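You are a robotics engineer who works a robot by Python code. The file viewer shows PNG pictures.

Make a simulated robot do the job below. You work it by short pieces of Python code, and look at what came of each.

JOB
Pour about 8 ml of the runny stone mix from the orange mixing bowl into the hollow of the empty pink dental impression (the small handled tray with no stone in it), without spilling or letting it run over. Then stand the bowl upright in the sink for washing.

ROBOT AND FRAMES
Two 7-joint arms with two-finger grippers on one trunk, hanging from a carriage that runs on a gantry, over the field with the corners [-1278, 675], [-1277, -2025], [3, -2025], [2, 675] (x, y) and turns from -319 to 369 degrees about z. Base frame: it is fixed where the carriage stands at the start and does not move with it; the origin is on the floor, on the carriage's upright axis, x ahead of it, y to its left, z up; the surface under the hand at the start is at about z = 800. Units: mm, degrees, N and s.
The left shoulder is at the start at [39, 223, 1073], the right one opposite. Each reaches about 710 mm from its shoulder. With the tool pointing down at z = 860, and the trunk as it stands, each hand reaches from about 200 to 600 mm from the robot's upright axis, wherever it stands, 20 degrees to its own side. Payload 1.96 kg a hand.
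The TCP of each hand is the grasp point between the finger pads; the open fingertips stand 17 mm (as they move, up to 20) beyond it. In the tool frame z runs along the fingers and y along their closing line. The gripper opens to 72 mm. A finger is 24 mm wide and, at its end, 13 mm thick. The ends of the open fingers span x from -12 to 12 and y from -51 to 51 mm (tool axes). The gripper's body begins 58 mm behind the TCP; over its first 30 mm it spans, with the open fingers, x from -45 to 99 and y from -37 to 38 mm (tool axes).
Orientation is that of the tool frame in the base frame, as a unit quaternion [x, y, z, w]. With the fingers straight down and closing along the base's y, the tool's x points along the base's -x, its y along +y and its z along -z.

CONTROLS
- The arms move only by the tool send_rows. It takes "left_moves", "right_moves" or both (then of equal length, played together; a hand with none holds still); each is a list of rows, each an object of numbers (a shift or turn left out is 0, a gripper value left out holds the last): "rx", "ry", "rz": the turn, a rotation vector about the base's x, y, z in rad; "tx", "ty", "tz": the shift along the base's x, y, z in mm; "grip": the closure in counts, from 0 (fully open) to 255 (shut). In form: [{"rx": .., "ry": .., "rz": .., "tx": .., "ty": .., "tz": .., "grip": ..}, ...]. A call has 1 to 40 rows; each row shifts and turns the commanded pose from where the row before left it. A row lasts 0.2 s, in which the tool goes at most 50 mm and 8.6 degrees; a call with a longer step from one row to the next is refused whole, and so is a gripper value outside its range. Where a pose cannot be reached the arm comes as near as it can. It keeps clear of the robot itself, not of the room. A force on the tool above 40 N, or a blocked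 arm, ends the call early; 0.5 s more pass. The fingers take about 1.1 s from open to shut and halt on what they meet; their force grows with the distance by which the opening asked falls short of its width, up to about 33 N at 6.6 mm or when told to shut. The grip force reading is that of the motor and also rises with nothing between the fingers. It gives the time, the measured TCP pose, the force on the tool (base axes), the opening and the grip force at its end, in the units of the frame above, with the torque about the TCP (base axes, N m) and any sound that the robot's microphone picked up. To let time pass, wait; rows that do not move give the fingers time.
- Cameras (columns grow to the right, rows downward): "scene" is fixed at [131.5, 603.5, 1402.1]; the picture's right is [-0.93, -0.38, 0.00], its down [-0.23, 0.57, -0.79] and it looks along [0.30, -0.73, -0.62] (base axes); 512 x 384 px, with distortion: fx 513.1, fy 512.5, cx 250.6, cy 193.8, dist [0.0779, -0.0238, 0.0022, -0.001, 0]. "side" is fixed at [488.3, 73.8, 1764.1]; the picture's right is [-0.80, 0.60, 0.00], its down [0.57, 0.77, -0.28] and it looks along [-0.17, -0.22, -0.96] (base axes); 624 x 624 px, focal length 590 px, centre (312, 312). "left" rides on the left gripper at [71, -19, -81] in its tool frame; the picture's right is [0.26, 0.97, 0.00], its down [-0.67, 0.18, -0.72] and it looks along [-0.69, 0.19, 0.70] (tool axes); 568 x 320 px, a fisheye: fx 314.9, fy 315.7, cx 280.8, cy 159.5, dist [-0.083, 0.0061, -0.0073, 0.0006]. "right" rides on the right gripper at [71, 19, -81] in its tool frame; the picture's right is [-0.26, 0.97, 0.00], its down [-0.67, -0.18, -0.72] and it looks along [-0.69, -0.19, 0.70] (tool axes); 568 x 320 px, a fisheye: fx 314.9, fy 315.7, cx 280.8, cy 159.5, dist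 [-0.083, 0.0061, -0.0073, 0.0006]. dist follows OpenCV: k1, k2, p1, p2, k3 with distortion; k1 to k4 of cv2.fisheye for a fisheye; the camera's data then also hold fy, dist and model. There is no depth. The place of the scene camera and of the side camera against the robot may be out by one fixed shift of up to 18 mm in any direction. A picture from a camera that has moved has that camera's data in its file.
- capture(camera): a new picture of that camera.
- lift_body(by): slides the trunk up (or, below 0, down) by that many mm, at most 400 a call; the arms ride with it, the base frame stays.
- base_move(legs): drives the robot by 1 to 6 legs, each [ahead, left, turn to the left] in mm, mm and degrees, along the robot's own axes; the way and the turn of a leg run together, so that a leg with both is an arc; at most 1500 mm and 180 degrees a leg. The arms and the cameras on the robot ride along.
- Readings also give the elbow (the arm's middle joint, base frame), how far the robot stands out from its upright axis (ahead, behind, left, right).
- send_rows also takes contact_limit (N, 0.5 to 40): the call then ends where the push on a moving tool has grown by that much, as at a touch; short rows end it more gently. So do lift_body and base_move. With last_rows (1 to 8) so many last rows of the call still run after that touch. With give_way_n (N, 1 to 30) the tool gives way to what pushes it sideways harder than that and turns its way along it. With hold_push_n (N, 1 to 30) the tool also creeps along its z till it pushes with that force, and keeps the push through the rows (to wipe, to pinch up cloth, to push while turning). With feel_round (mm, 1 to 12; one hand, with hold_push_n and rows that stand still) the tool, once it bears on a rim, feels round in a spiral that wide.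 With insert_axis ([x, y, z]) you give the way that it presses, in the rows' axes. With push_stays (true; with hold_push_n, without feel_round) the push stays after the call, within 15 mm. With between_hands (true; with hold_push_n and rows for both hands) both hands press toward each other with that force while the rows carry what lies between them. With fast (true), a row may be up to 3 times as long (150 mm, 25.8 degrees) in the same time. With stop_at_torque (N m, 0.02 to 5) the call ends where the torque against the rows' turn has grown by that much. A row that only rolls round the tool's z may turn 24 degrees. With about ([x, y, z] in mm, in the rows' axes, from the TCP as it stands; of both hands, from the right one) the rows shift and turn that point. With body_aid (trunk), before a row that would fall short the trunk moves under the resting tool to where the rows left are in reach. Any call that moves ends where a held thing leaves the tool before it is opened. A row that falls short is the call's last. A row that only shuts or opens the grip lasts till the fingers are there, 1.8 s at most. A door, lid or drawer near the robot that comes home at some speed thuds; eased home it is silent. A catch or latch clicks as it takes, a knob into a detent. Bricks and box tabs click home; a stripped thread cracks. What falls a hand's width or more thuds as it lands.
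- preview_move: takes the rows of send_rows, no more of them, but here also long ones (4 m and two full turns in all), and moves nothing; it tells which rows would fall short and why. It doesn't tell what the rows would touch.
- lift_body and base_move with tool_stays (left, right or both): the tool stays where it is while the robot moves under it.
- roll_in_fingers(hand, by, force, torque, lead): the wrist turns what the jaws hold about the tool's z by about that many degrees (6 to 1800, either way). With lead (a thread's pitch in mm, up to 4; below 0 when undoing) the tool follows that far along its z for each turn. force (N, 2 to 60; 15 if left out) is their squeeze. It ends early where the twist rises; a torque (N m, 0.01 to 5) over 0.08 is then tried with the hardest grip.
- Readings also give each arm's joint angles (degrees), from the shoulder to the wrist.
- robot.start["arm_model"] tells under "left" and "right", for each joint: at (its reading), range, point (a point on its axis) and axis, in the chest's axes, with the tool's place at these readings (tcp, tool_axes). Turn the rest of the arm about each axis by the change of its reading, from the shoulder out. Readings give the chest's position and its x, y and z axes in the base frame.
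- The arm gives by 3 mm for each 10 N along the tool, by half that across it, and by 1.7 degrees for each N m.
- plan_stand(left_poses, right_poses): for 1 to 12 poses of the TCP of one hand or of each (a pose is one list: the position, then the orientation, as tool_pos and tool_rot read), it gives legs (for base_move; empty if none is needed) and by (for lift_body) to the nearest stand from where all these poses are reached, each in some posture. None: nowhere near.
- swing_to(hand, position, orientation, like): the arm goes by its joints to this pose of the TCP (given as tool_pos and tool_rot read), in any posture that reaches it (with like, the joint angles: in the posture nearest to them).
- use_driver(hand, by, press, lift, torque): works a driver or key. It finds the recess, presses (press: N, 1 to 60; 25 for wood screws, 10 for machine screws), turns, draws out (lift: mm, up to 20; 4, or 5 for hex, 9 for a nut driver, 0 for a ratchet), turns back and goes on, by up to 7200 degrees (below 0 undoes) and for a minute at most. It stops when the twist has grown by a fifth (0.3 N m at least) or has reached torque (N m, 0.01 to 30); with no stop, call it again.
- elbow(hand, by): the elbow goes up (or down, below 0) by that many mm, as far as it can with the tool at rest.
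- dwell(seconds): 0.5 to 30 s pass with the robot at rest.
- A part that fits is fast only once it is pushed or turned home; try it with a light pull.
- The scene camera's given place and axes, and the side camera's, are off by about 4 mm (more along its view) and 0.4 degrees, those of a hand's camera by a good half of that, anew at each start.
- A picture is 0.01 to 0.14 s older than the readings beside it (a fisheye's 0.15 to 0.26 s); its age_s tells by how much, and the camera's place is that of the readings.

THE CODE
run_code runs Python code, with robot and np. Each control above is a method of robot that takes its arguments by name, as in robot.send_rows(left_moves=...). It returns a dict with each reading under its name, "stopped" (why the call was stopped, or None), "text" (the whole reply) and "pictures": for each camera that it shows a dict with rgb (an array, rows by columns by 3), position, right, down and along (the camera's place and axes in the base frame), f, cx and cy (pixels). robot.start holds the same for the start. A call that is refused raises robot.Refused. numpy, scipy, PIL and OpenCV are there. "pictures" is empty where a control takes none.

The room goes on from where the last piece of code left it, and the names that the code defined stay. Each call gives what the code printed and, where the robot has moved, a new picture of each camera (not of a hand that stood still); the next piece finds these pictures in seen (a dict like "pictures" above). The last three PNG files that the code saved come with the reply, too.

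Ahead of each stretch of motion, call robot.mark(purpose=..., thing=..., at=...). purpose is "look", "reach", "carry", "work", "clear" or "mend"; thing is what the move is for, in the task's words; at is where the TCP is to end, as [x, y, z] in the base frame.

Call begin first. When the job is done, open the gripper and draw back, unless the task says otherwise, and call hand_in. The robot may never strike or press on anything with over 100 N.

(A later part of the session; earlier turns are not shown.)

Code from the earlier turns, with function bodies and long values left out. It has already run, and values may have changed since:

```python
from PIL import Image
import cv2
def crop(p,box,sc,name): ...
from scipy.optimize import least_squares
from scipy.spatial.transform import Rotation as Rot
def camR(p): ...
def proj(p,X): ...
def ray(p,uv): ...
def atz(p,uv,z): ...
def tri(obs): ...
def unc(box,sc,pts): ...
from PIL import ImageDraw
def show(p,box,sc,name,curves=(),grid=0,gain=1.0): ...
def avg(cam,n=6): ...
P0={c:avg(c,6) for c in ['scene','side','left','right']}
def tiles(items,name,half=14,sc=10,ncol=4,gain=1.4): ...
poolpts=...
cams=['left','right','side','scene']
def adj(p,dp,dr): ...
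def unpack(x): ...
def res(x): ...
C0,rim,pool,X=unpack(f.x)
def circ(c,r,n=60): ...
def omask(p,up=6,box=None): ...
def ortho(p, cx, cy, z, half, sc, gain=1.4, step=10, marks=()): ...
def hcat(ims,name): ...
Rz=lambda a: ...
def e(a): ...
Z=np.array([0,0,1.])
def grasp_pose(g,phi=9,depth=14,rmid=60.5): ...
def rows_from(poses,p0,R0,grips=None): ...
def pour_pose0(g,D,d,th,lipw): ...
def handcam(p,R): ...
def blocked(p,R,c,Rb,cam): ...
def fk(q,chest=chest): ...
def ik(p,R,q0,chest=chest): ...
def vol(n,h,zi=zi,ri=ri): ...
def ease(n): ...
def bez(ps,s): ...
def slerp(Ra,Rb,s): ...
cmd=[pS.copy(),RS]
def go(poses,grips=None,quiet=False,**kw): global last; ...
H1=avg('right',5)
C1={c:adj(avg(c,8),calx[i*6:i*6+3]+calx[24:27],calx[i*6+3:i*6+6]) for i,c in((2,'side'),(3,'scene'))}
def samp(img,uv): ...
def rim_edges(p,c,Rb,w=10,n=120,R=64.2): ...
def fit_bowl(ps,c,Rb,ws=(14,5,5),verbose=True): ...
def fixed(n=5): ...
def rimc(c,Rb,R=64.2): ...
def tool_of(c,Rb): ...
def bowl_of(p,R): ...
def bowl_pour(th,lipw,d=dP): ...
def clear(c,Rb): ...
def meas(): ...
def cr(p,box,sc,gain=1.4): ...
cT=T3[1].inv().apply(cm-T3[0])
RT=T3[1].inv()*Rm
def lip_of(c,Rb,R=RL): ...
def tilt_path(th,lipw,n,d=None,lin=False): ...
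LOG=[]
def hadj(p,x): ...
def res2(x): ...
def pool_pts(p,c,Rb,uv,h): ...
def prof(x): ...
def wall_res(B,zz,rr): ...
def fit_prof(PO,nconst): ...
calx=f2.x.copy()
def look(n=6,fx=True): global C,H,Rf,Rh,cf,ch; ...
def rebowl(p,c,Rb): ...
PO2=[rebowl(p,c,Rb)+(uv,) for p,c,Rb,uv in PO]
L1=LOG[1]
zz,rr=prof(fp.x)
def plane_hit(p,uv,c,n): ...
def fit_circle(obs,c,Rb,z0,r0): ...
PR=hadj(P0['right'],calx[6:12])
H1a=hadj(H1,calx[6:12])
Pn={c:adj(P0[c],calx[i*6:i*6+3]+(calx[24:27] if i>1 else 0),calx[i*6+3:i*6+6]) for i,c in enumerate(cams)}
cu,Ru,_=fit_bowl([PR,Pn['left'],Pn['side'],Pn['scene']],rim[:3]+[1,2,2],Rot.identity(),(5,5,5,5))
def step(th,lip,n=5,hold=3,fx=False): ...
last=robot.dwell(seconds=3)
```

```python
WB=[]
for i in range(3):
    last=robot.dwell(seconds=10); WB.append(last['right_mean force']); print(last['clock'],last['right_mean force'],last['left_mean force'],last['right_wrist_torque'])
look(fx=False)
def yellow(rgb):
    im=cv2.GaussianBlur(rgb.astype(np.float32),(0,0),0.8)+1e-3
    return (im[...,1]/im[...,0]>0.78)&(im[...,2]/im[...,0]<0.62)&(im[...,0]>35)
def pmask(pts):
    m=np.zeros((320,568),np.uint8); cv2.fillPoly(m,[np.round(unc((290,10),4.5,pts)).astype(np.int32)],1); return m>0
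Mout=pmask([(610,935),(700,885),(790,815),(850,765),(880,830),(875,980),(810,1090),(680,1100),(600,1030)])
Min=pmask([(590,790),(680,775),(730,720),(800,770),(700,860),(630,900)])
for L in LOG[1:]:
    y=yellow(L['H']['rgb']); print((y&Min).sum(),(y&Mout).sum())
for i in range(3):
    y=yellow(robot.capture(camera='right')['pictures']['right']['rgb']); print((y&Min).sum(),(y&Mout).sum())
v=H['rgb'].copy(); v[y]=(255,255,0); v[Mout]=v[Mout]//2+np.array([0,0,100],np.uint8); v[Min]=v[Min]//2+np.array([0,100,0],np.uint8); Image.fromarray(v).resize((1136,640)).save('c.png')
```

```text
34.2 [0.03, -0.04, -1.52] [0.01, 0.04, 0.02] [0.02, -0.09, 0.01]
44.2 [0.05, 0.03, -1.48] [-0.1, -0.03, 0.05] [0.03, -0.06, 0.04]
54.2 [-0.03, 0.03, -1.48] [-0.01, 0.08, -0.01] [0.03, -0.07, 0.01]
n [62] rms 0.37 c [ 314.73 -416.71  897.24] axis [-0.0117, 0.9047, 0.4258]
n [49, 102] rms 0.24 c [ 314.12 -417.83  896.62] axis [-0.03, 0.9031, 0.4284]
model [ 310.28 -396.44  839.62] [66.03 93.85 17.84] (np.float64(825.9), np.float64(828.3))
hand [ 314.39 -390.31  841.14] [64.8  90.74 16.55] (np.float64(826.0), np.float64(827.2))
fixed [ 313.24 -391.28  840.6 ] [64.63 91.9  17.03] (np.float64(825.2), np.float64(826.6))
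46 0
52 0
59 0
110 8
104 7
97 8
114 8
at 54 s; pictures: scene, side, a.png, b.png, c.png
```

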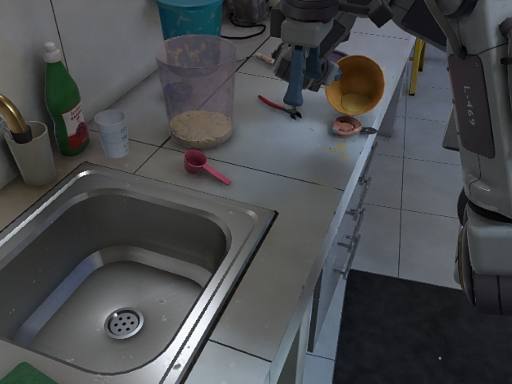

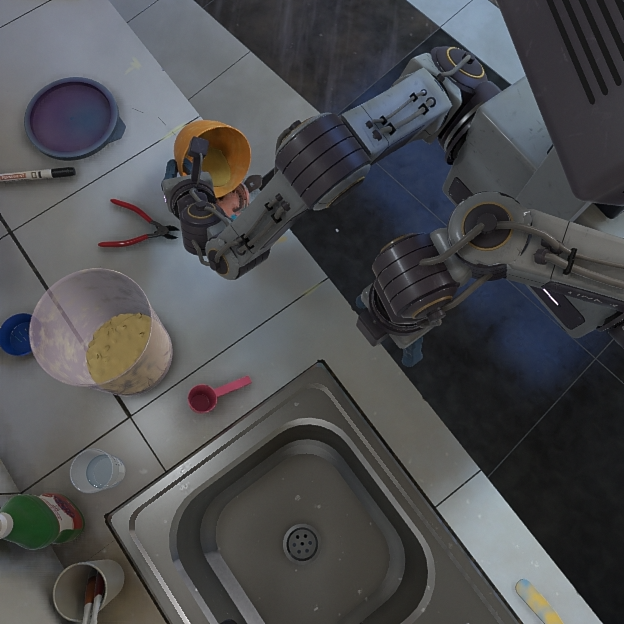

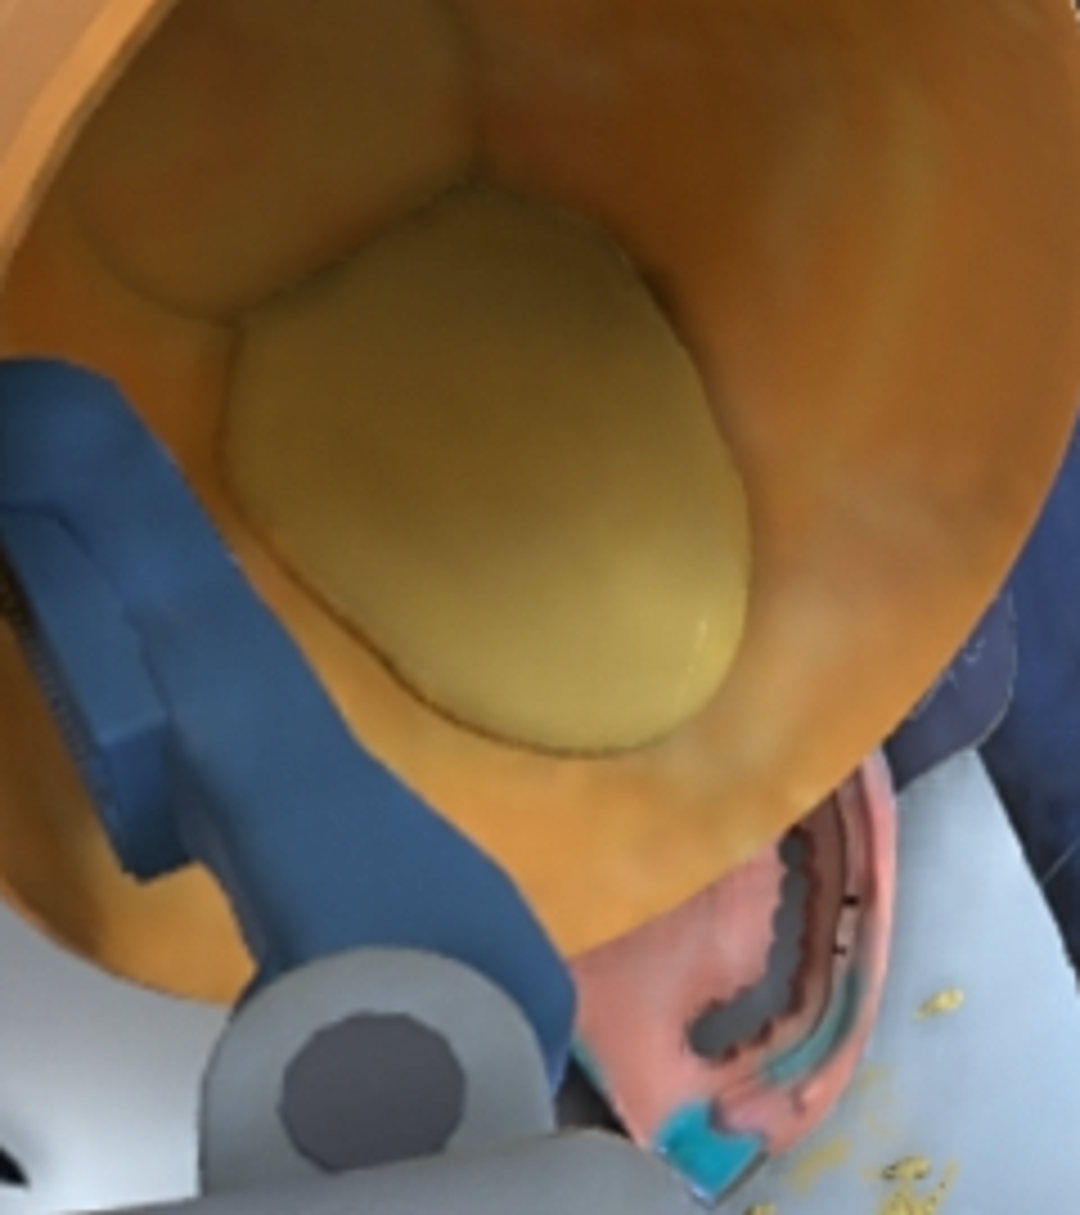

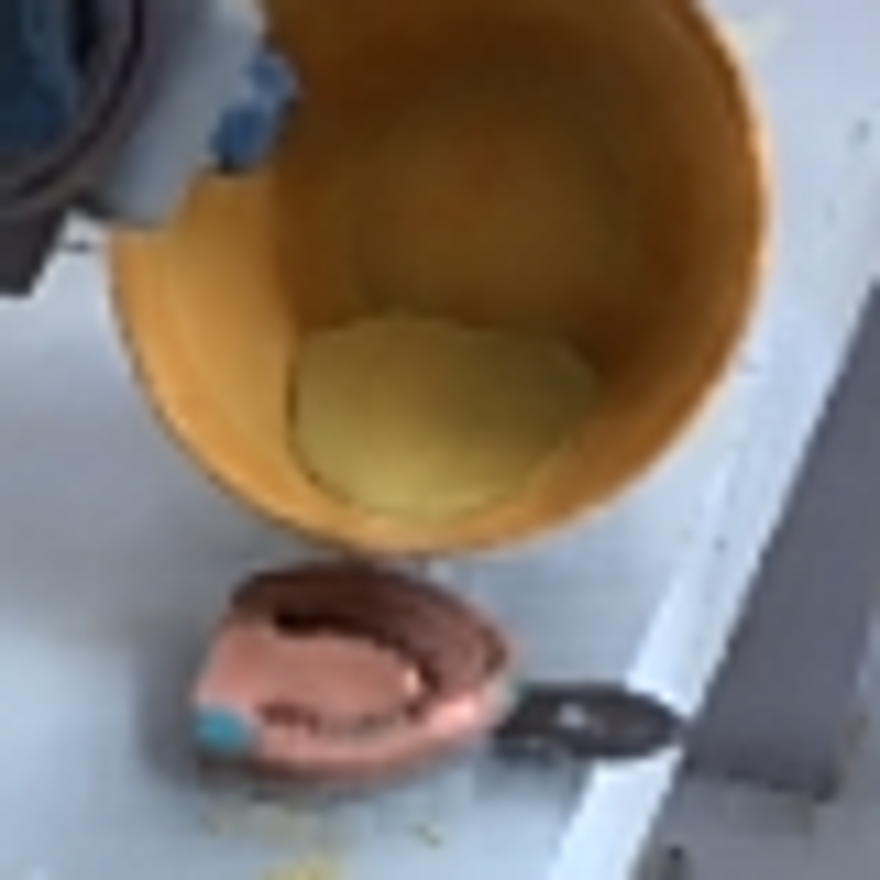

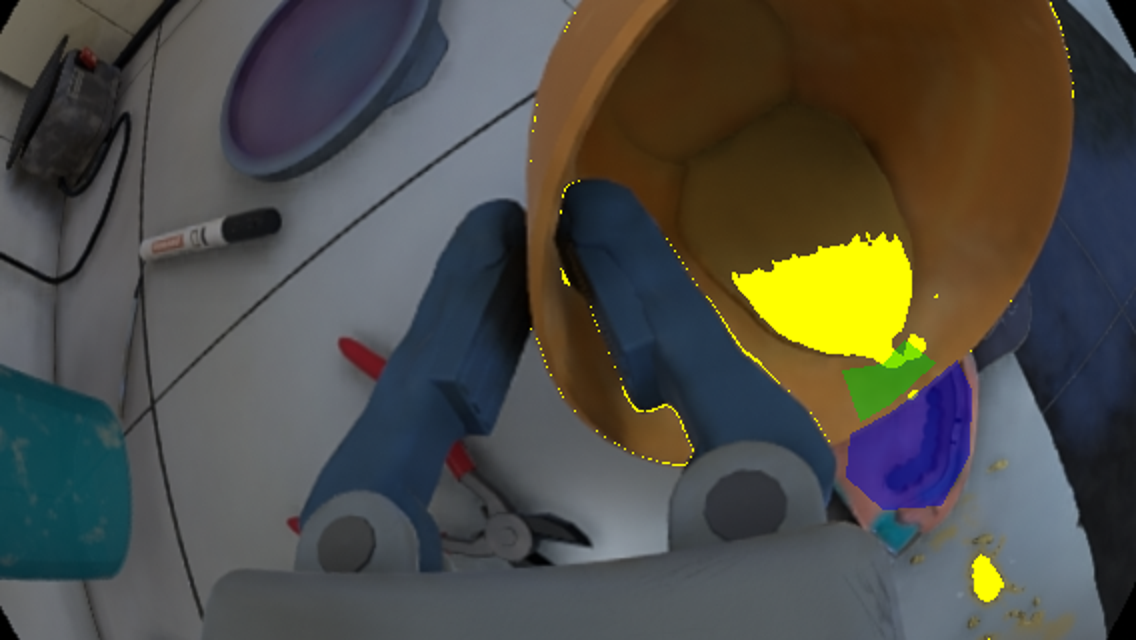

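```python
def update_model(w=0.3):
    global cT,RT
    T=meas(); cT=T[1].inv().apply((1-w)*ch+w*cf-T[0]); RT=T[1].inv()*Rh
update_model(); LA=17; dP=92
Mout=pmask([(620,960),(710,905),(800,840),(860,790),(885,850),(875,980),(810,1090),(680,1100),(600,1030)])
Mscene=np.zeros((384,512),bool); Mscene[116:131,338:357]=True
FR=[]
def snap(r=None):
    pics=r['pictures'] if r is not None and 'right' in r['pictures'] else robot.capture(camera='right')['pictures']
    p=pics['right']; y=yellow(p['rgb']); a,b=int((y&Min).sum()),int((y&Mout).sum())
    th=lip_of(*bowl_of(*meas()))[1]
    FR.append(dict(pics=pics,t=last['clock'],th=th,a=a,b=b)); print('t',last['clock'],'tilt %.2f'%th,'in',a,'out',b); return a,b
def mv(poses):
    global last
    last=robot.send_rows(right_moves=rows_from(poses,*cmd)); cmd[0],cmd[1]=poses[-1]; return last
LIP=np.array([311,-394.5,837.5])
robot.mark(purpose='work',thing='pour stone mix from the orange mixing bowl into the pink dental impression',at=[float(v) for v in tool_of(*bowl_pour(70,LIP))[0]])
flow=False
for k,th in enumerate([66.3,67.1,67.9,68.7,69.5]):
    a,b=snap(mv(tilt_path(th,LIP,4 if k==0 else 2,lin=True)))
    if b>30: flow=True; break
    if a>300:
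        for j in range(3):
            last=robot.dwell(seconds=0.5); a,b=snap()
            if b>30: flow=True; break
        break
if flow:
    snap(mv(tilt_path(th-2,LIP,2,lin=True)))
look(n=3,fx=False)
def strip(fr,name,box=(350,90,510,270),sc=2.2,ncol=4,cam='right'):
    ims=[cr(f['pics'][cam],box,sc,1.5) for f in fr]; w,h=ims[0].size; o=Image.new('RGB',(w*ncol,h*((len(ims)+ncol-1)//ncol)))
    for i,(im,f) in enumerate(zip(ims,fr)):
        ImageDraw.Draw(im).text((3,3),'t %.1f th %.2f'%(f['t'],f['th']),fill='white'); o.paste(im,((i%ncol)*w,(i//ncol)*h))
    o.save(name)
strip(FR,'c.png')
```

```text
t 55.3 tilt 66.23 in 107 out 0
t 55.8 tilt 66.76 in 114 out 0
t 56.6 tilt 67.76 in 132 out 0
t 57.6 tilt 68.67 in 501 out 0
t 58.3 tilt 68.67 in 726 out 0
t 58.8 tilt 68.67 in 732 out 0
t 59.4 tilt 68.67 in 730 out 0
n [61] rms 0.15 c [ 310.86 -417.06  895.61] axis [-0.0266, 0.9305, 0.3653]
n [47, 102] rms 0.23 c [ 311.37 -417.45  895.85] axis [-0.0347, 0.9285, 0.3696]
model [ 310.94 -393.45  838.47] [68.67 91.88 16.9 ] (np.float64(827.6), np.float64(828.8))
hand [ 310.22 -394.42  837.89] [68.57 91.64 16.81] (np.float64(826.9), np.float64(828.1))
fixed [ 310.51 -394.55  838.25] [68.31 92.14 16.99] (np.float64(827.0), np.float64(828.3))
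at 59 s; pictures: scene, right, side, a.png, b.png, c.png
```

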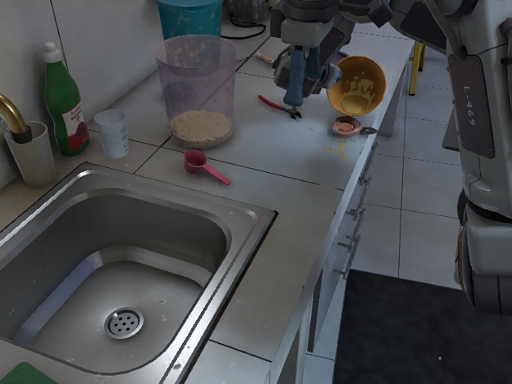

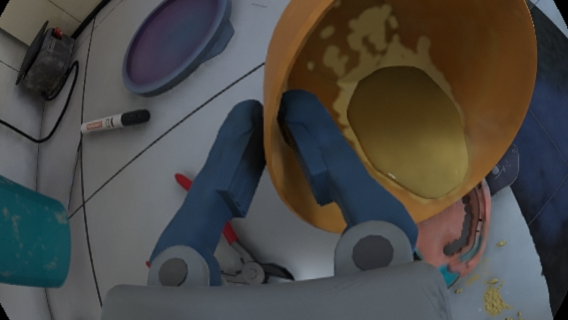

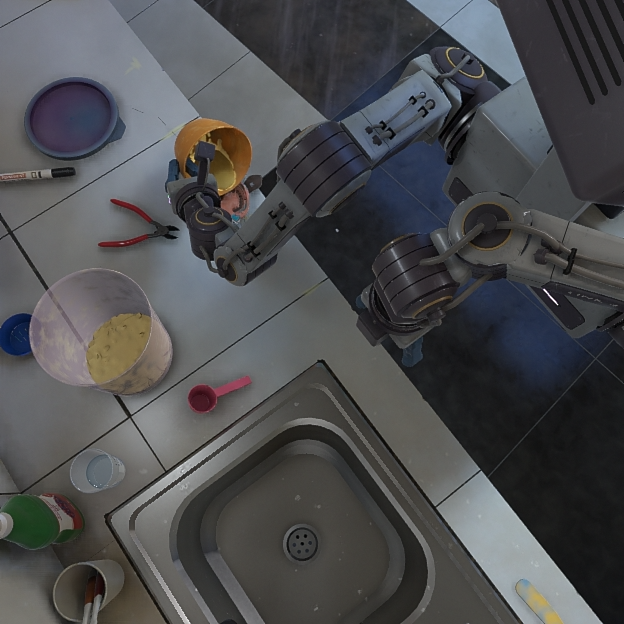

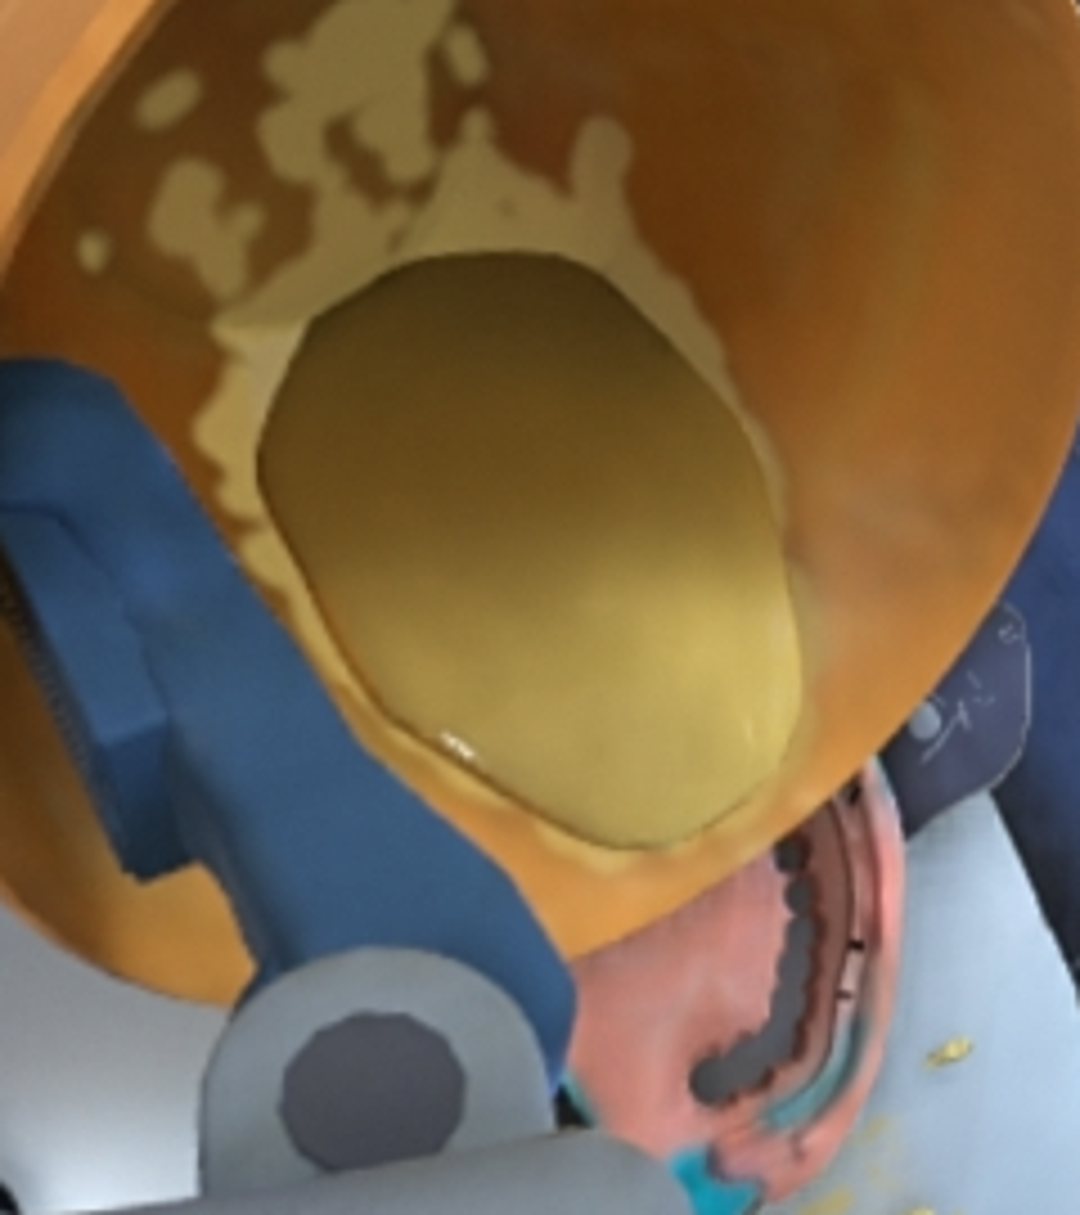

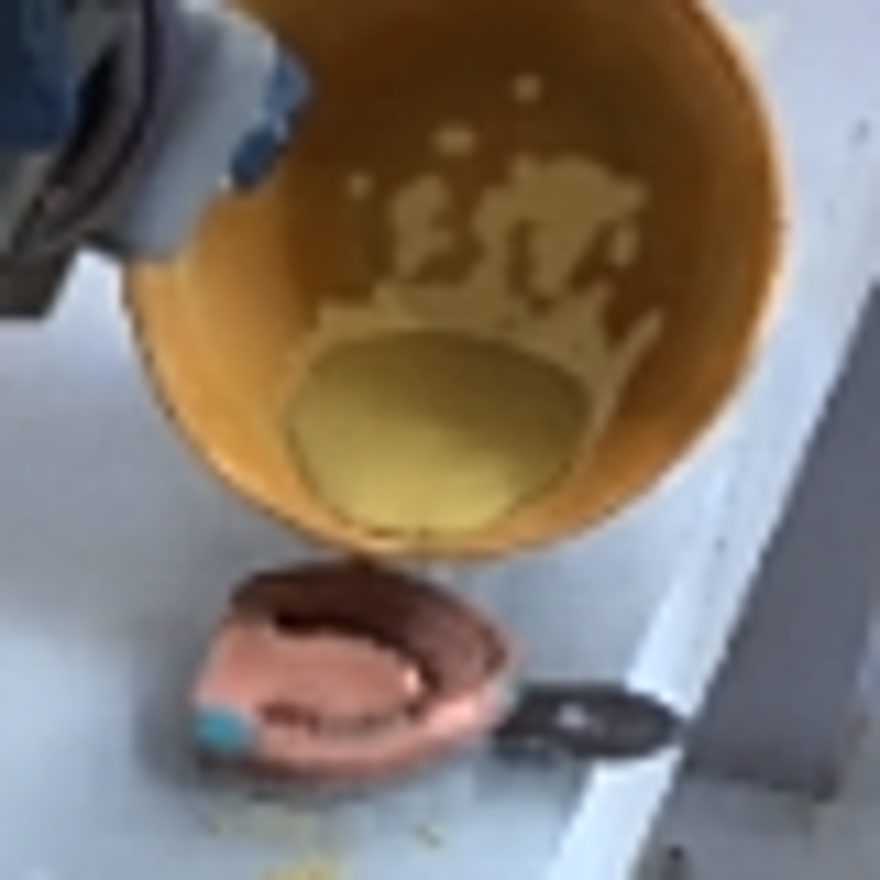

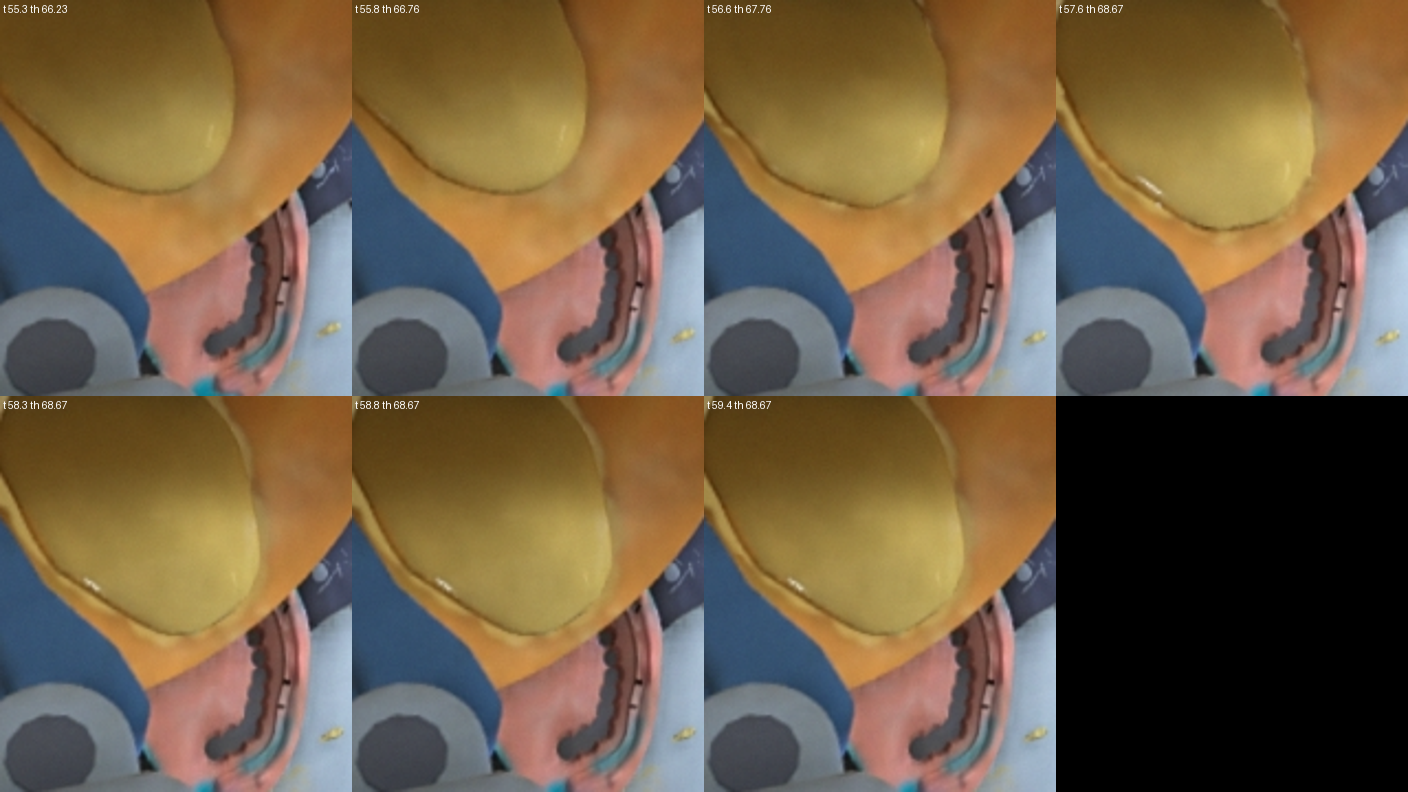

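```python
ims=[ortho(p,312,-385,812,45,7,gain=1.6) for p in (LOG[1]['H'],LOG[-1]['H'])]
hcat(ims,'a.png')
Cs={c:dict(Pn[c],rgb=C1[c]['rgb']) for c in('side','scene')}
hcat([ortho(Cs[c],312,-390,812,48,7,gain=1.5) for c in ('side','scene')],'b.png')
uv5=unc((290,10),4.5,[(310,322),(360,285),(420,258),(490,251),(560,256),(605,278),(670,340),(735,420),(770,500),(790,600),(801,700),(785,762),(740,805),(690,838),(650,850),(600,843),(530,805),(450,758),(385,715),(335,645),(295,560),(260,480),(262,440),(285,380)])
def poolvol(p,c,Rb,uv,free=False):
    # outline rays against the wall, then a plane through them
    d=Rb.inv().apply(ray(p,uv)); o=Rb.inv().apply(p['position']-c); B=[]
    for di in d:
        t=np.arange(100,260,.1); Q=o+t[:,None]*di; w=wall_res(Q,zz,rr); ins=(w>0)&(Q[:,2]<0)
        if ins.any(): B.append(Q[np.where(ins)[0][-1]])
    B=np.array(B); n=Rb.inv().apply(Z); h=(B@n).mean()
    nf=np.linalg.svd(B-B.mean(0))[2][2]; nf*=np.sign(nf@n)
    u=np.cross(nf,Z); u/=np.linalg.norm(u); v=np.cross(nf,u); A=cv2.contourArea(np.c_[B@u,B@v].astype(np.float32))
    return dict(V=round(vol(n,h,zz,rr),1),Vfree=round(vol(nf,(B@nf).mean(),zz,rr),1),tilt=round(np.degrees(np.arccos(n[2])),1),tiltfree=round(np.degrees(np.arccos(nf[2])),1),A=round(A),front=round(B[:,2].max(),1),back=round(B[:,2].min(),1))
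for a in PO2+[(H,ch,Rh,uv5)]: print({k:float(v) for k,v in poolvol(*a).items()})
for hh in(2,3,4,5):
    print(hh,[(th,round(float(vol([-np.sin(np.radians(th)),0,np.cos(np.radians(th))],-np.sin(np.radians(th))*rr[-1]+hh,zz,rr)),1)) for th in range(67,77)])
```

```text
{'V': 33.2, 'Vfree': 31.7, 'tilt': 0.5, 'tiltfree': 0.7, 'A': 2850.0, 'front': -73.2, 'back': -74.3}
{'V': 23.7, 'Vfree': 23.6, 'tilt': 37.3, 'tiltfree': 36.9, 'A': 3216.0, 'front': -50.0, 'back': -82.1}
{'V': 23.8, 'Vfree': 23.6, 'tilt': 52.8, 'tiltfree': 53.8, 'A': 3564.0, 'front': -30.0, 'back': -82.1}
{'V': 21.3, 'Vfree': 21.3, 'tilt': 61.9, 'tiltfree': 61.4, 'A': 3714.0, 'front': -17.2, 'back': -82.1}
{'V': 18.6, 'Vfree': 18.6, 'tilt': 68.6, 'tiltfree': 67.8, 'A': 4018.0, 'front': -4.9, 'back': -82.1}
2 [(67, 29.8), (68, 25.8), (69, 22.1), (70, 18.7), (71, 15.5), (72, 12.7), (73, 10.2), (74, 8.0), (75, 6.1), (76, 4.5)]
3 [(67, 34.9), (68, 30.7), (69, 26.8), (70, 23.1), (71, 19.7), (72, 16.5), (73, 13.7), (74, 11.3), (75, 9.1), (76, 7.2)]
4 [(67, 40.3), (68, 35.9), (69, 31.7), (70, 27.8), (71, 24.1), (72, 20.7), (73, 17.6), (74, 14.9), (75, 12.4), (76, 10.2)]
5 [(67, 46.0), (68, 41.4), (69, 37.0), (70, 32.8), (71, 28.9), (72, 25.3), (73, 21.9), (74, 18.8), (75, 16.1), (76, 13.6)]
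at 59 s; pictures: a.png, b.png
```

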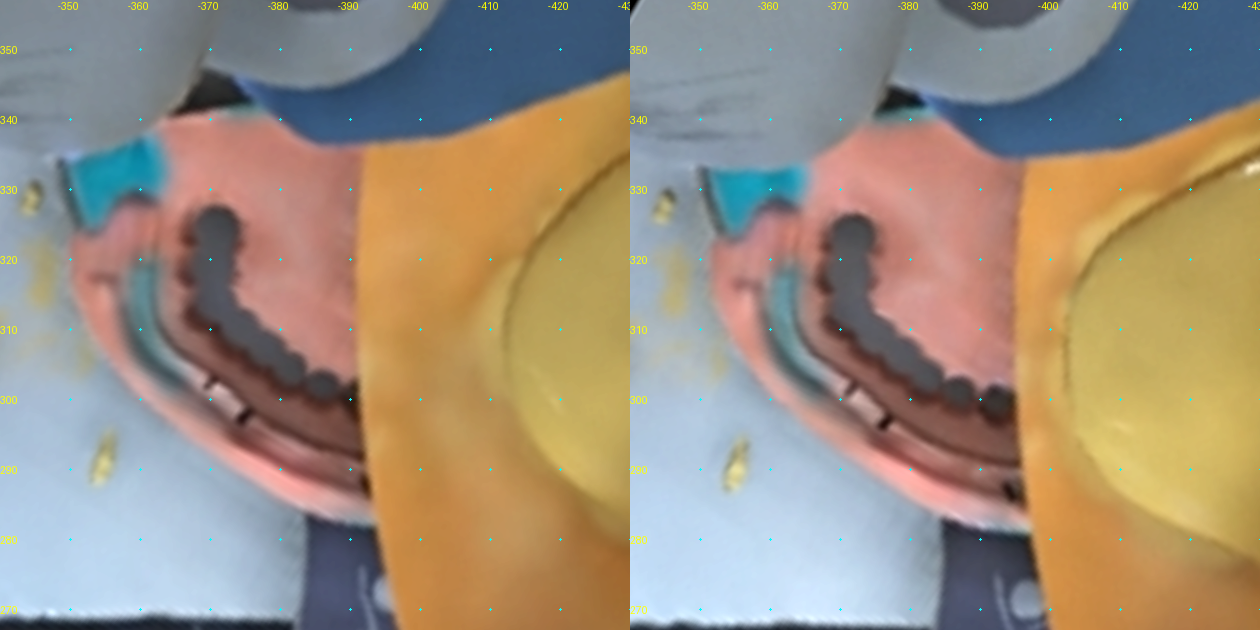

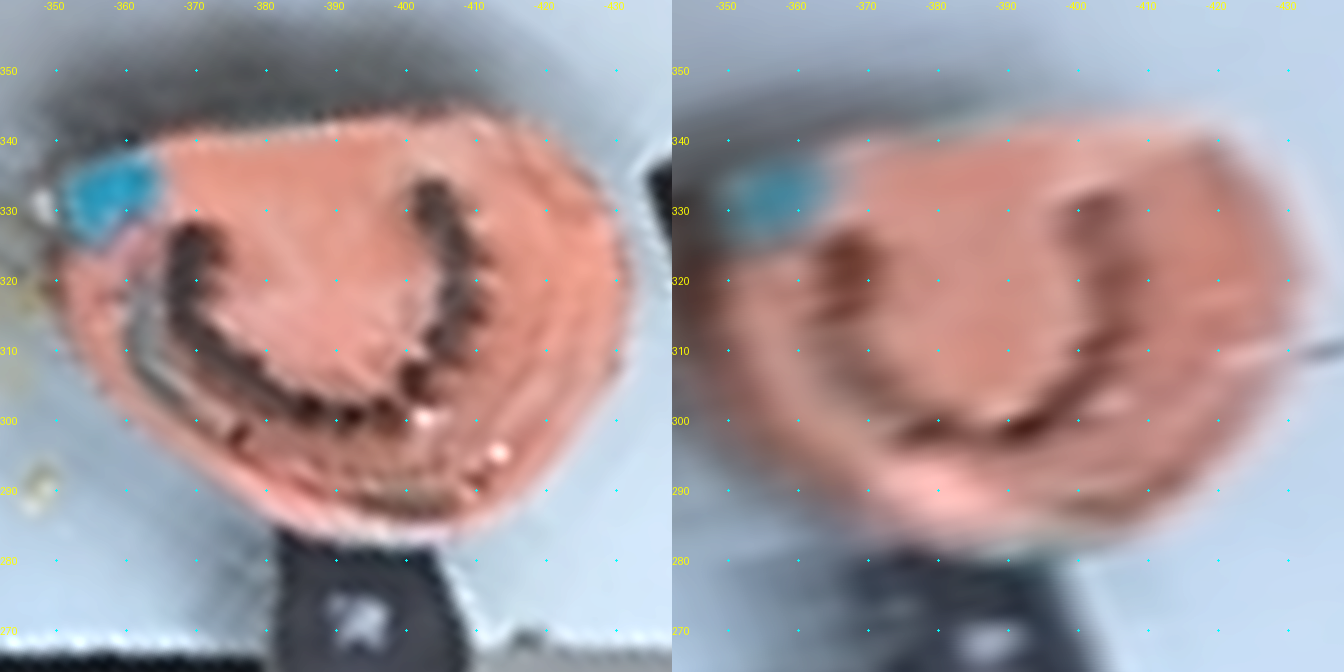

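```python
update_model(); LIP=np.array([311,-393,836.5]); n0=len(FR)
robot.mark(purpose='work',thing='pour stone mix from the orange mixing bowl into the pink dental impression',at=[float(v) for v in tool_of(*bowl_pour(70.3,LIP))[0]])
flow=False
for k,th in enumerate([69.4,70.2]):
    a,b=snap(mv(tilt_path(th,LIP,3,lin=True)))
    if b>30: flow=True; break
if not flow:
    for j in range(3):
        last=robot.dwell(seconds=0.5); a,b=snap()
        if b>30: flow=True; break
if flow: snap(mv(tilt_path(th-2.5,LIP+[0,0,1],2,lin=True)))
look(n=3,fx=False); strip(FR[n0-1:],'c.png')
```

```text
t 60.4 tilt 69.40 in 722 out 0
t 61.3 tilt 70.22 in 714 out 0
t 61.8 tilt 70.22 in 735 out 0
t 62.3 tilt 70.22 in 737 out 0
t 62.8 tilt 70.22 in 731 out 0
n [61] rms 0.16 c [ 312.59 -413.14  896.91] axis [-0.0242, 0.9401, 0.3399]
n [46, 85] rms 0.21 c [ 312.87 -413.57  896.79] axis [-0.0391, 0.9414, 0.335]
model [ 312.31 -393.6   837.99] [70.22 91.65 16.8 ] (np.float64(828.6), np.float64(829.3))
hand [ 312.05 -392.07  838.6 ] [70.13 91.47 16.75] (np.float64(829.1), np.float64(829.8))
fixed [ 312.01 -392.82  838.37] [70.43 92.38 17.05] (np.float64(829.1), np.float64(829.8))
at 63 s; pictures: scene, right, side, a.png, b.png, c.png
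```

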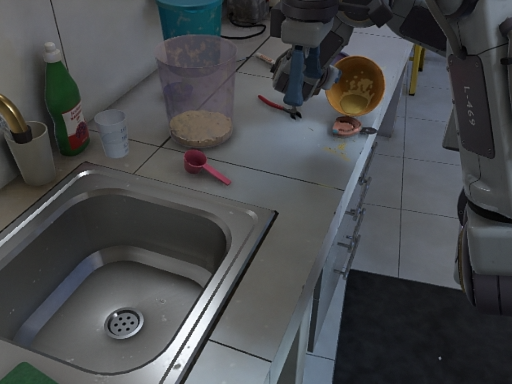

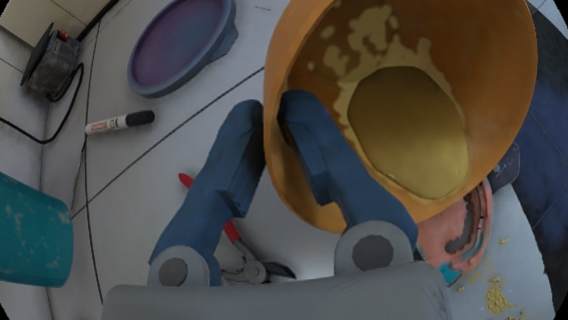

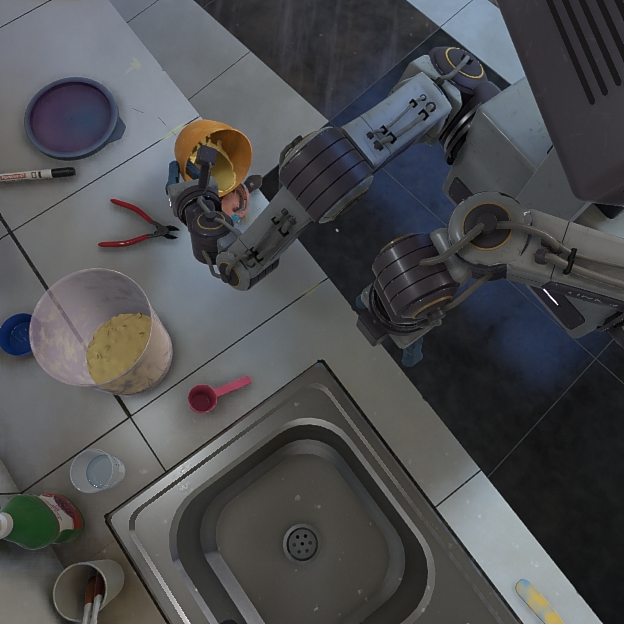

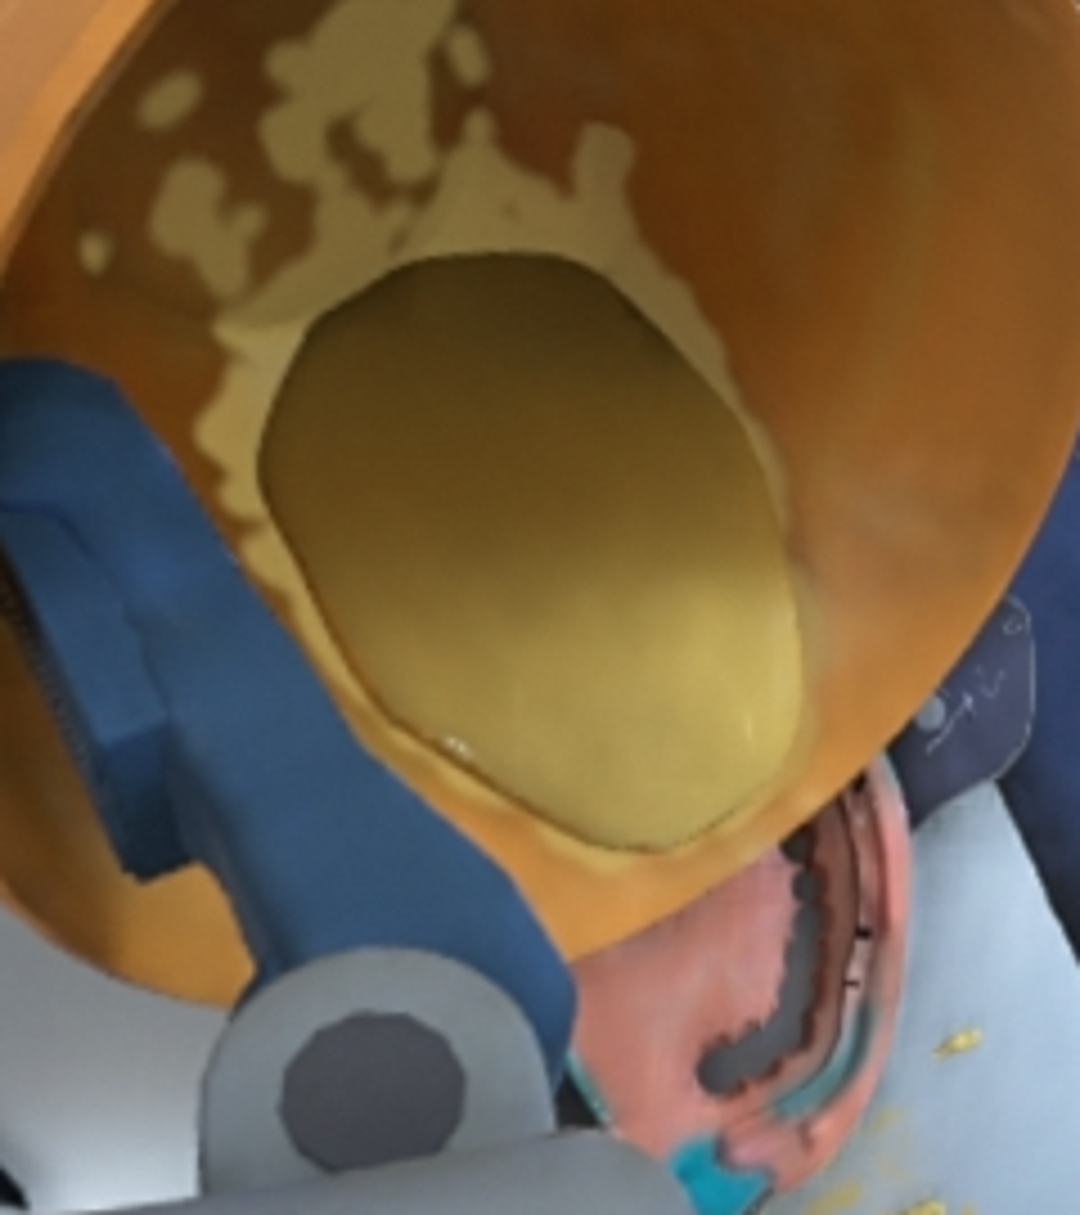

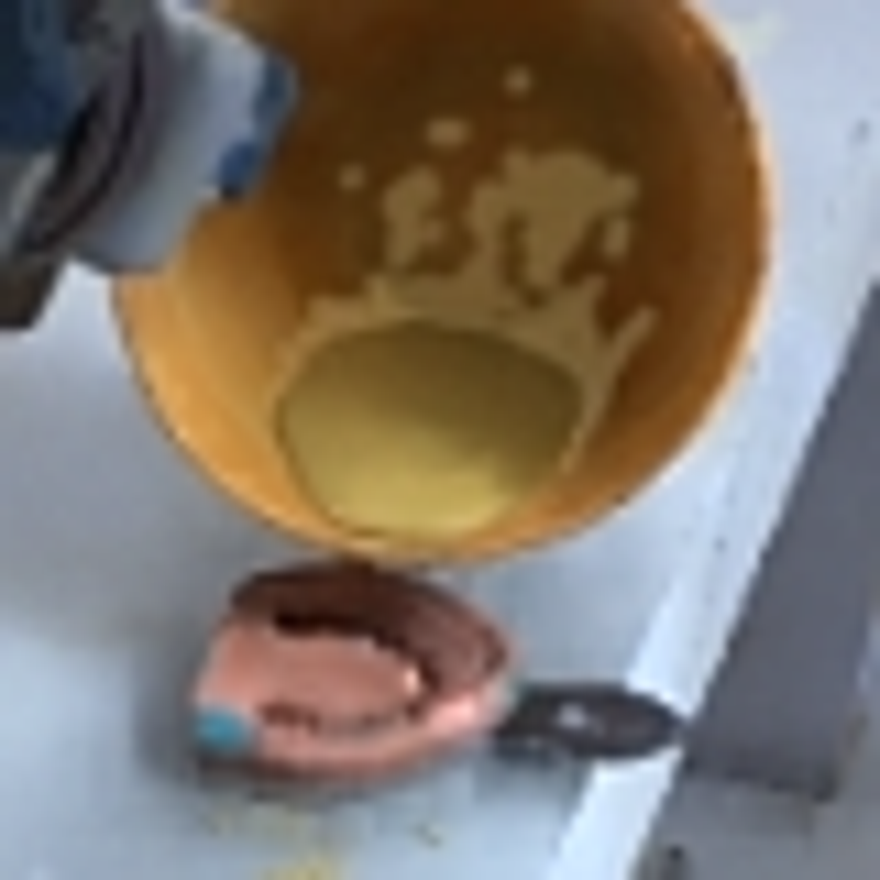

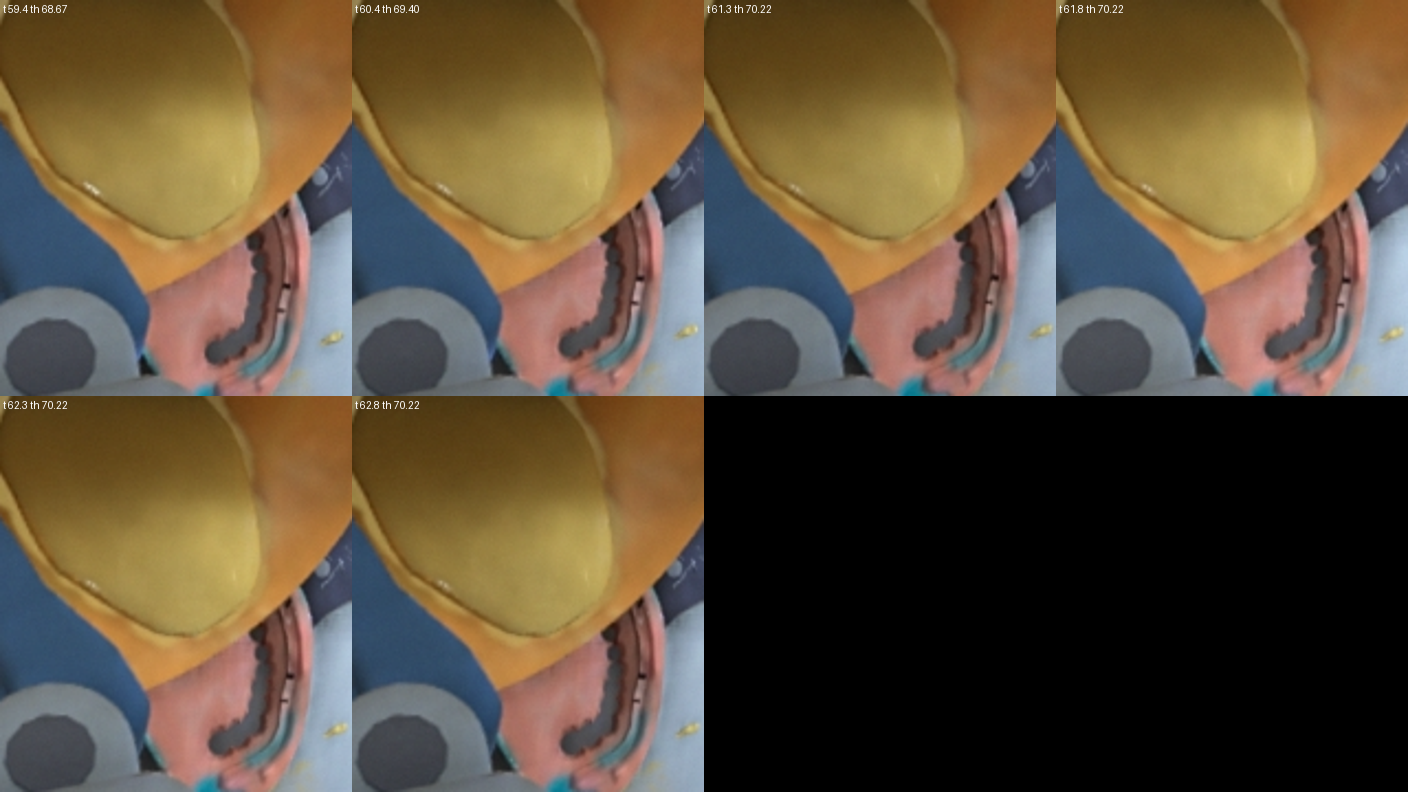

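```python
update_model(); n0=len(FR); print(Mout.sum())
def tp(th):
    z=float(np.interp(th,[35,53,62,66,70,73,80],[885,853,841,838,835.5,834,832]))
    return tool_of(*bowl_pour(th,[311,-393,z]))
import time
def watch(th,maxb,maxn,back):
    global last
    nb=0
    for j in range(maxn):
        if FR[-1]['b']>maxb:
            snap(mv([tp(th-4),tp(back)])); return True
        last=robot.dwell(seconds=0.5); pics=dict(last['pictures']); pics.update(robot.capture(camera='right')['pictures']); snap({'pictures':pics})
    return False
robot.mark(purpose='work',thing='pour stone mix from the orange mixing bowl into the pink dental impression',at=[float(v) for v in tp(72)[0]])
seq=[69,66.5,64,62.7,62.7,64,65.8,67.4,68.7,69.7,70.5,71.1,71.6,72.0]
snap(mv([tp(t) for t in seq]))
ab=watch(72,1000,5,66)
if not ab and FR[-1]['b']>30 and abs(FR[-1]['b']-FR[-2]['b'])>40: snap(mv([tp(69),tp(66)])); ab=True
print('eased back',ab)
look(n=3,fx=False); strip(FR[n0:],'c.png')
```

```text
2676
t 65.7 tilt 71.65 in 740 out 0
t 66.2 tilt 71.65 in 743 out 0
t 66.7 tilt 71.65 in 745 out 0
t 67.2 tilt 71.65 in 743 out 0
t 67.8 tilt 71.65 in 751 out 0
t 68.3 tilt 71.65 in 749 out 0
eased back False
n [62] rms 0.17 c [ 313.58 -411.67  893.11] axis [0.0077, 0.9495, 0.3138]
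n [45, 75] rms 0.26 c [ 312.88 -413.45  892.96] axis [-0.0072, 0.9431, 0.3324]
model [ 312.04 -391.86  834.17] [71.65 89.82 16.88] (np.float64(825.9), np.float64(826.4))
hand [ 313.73 -392.22  834.24] [71.71 89.54 16.79] (np.float64(826.0), np.float64(826.5))
fixed [ 312.73 -392.84  834.49] [70.58 90.44 17.08] (np.float64(825.4), np.float64(826.0))
at 68 s; pictures: scene, right, side, a.png, b.png, c.png
```

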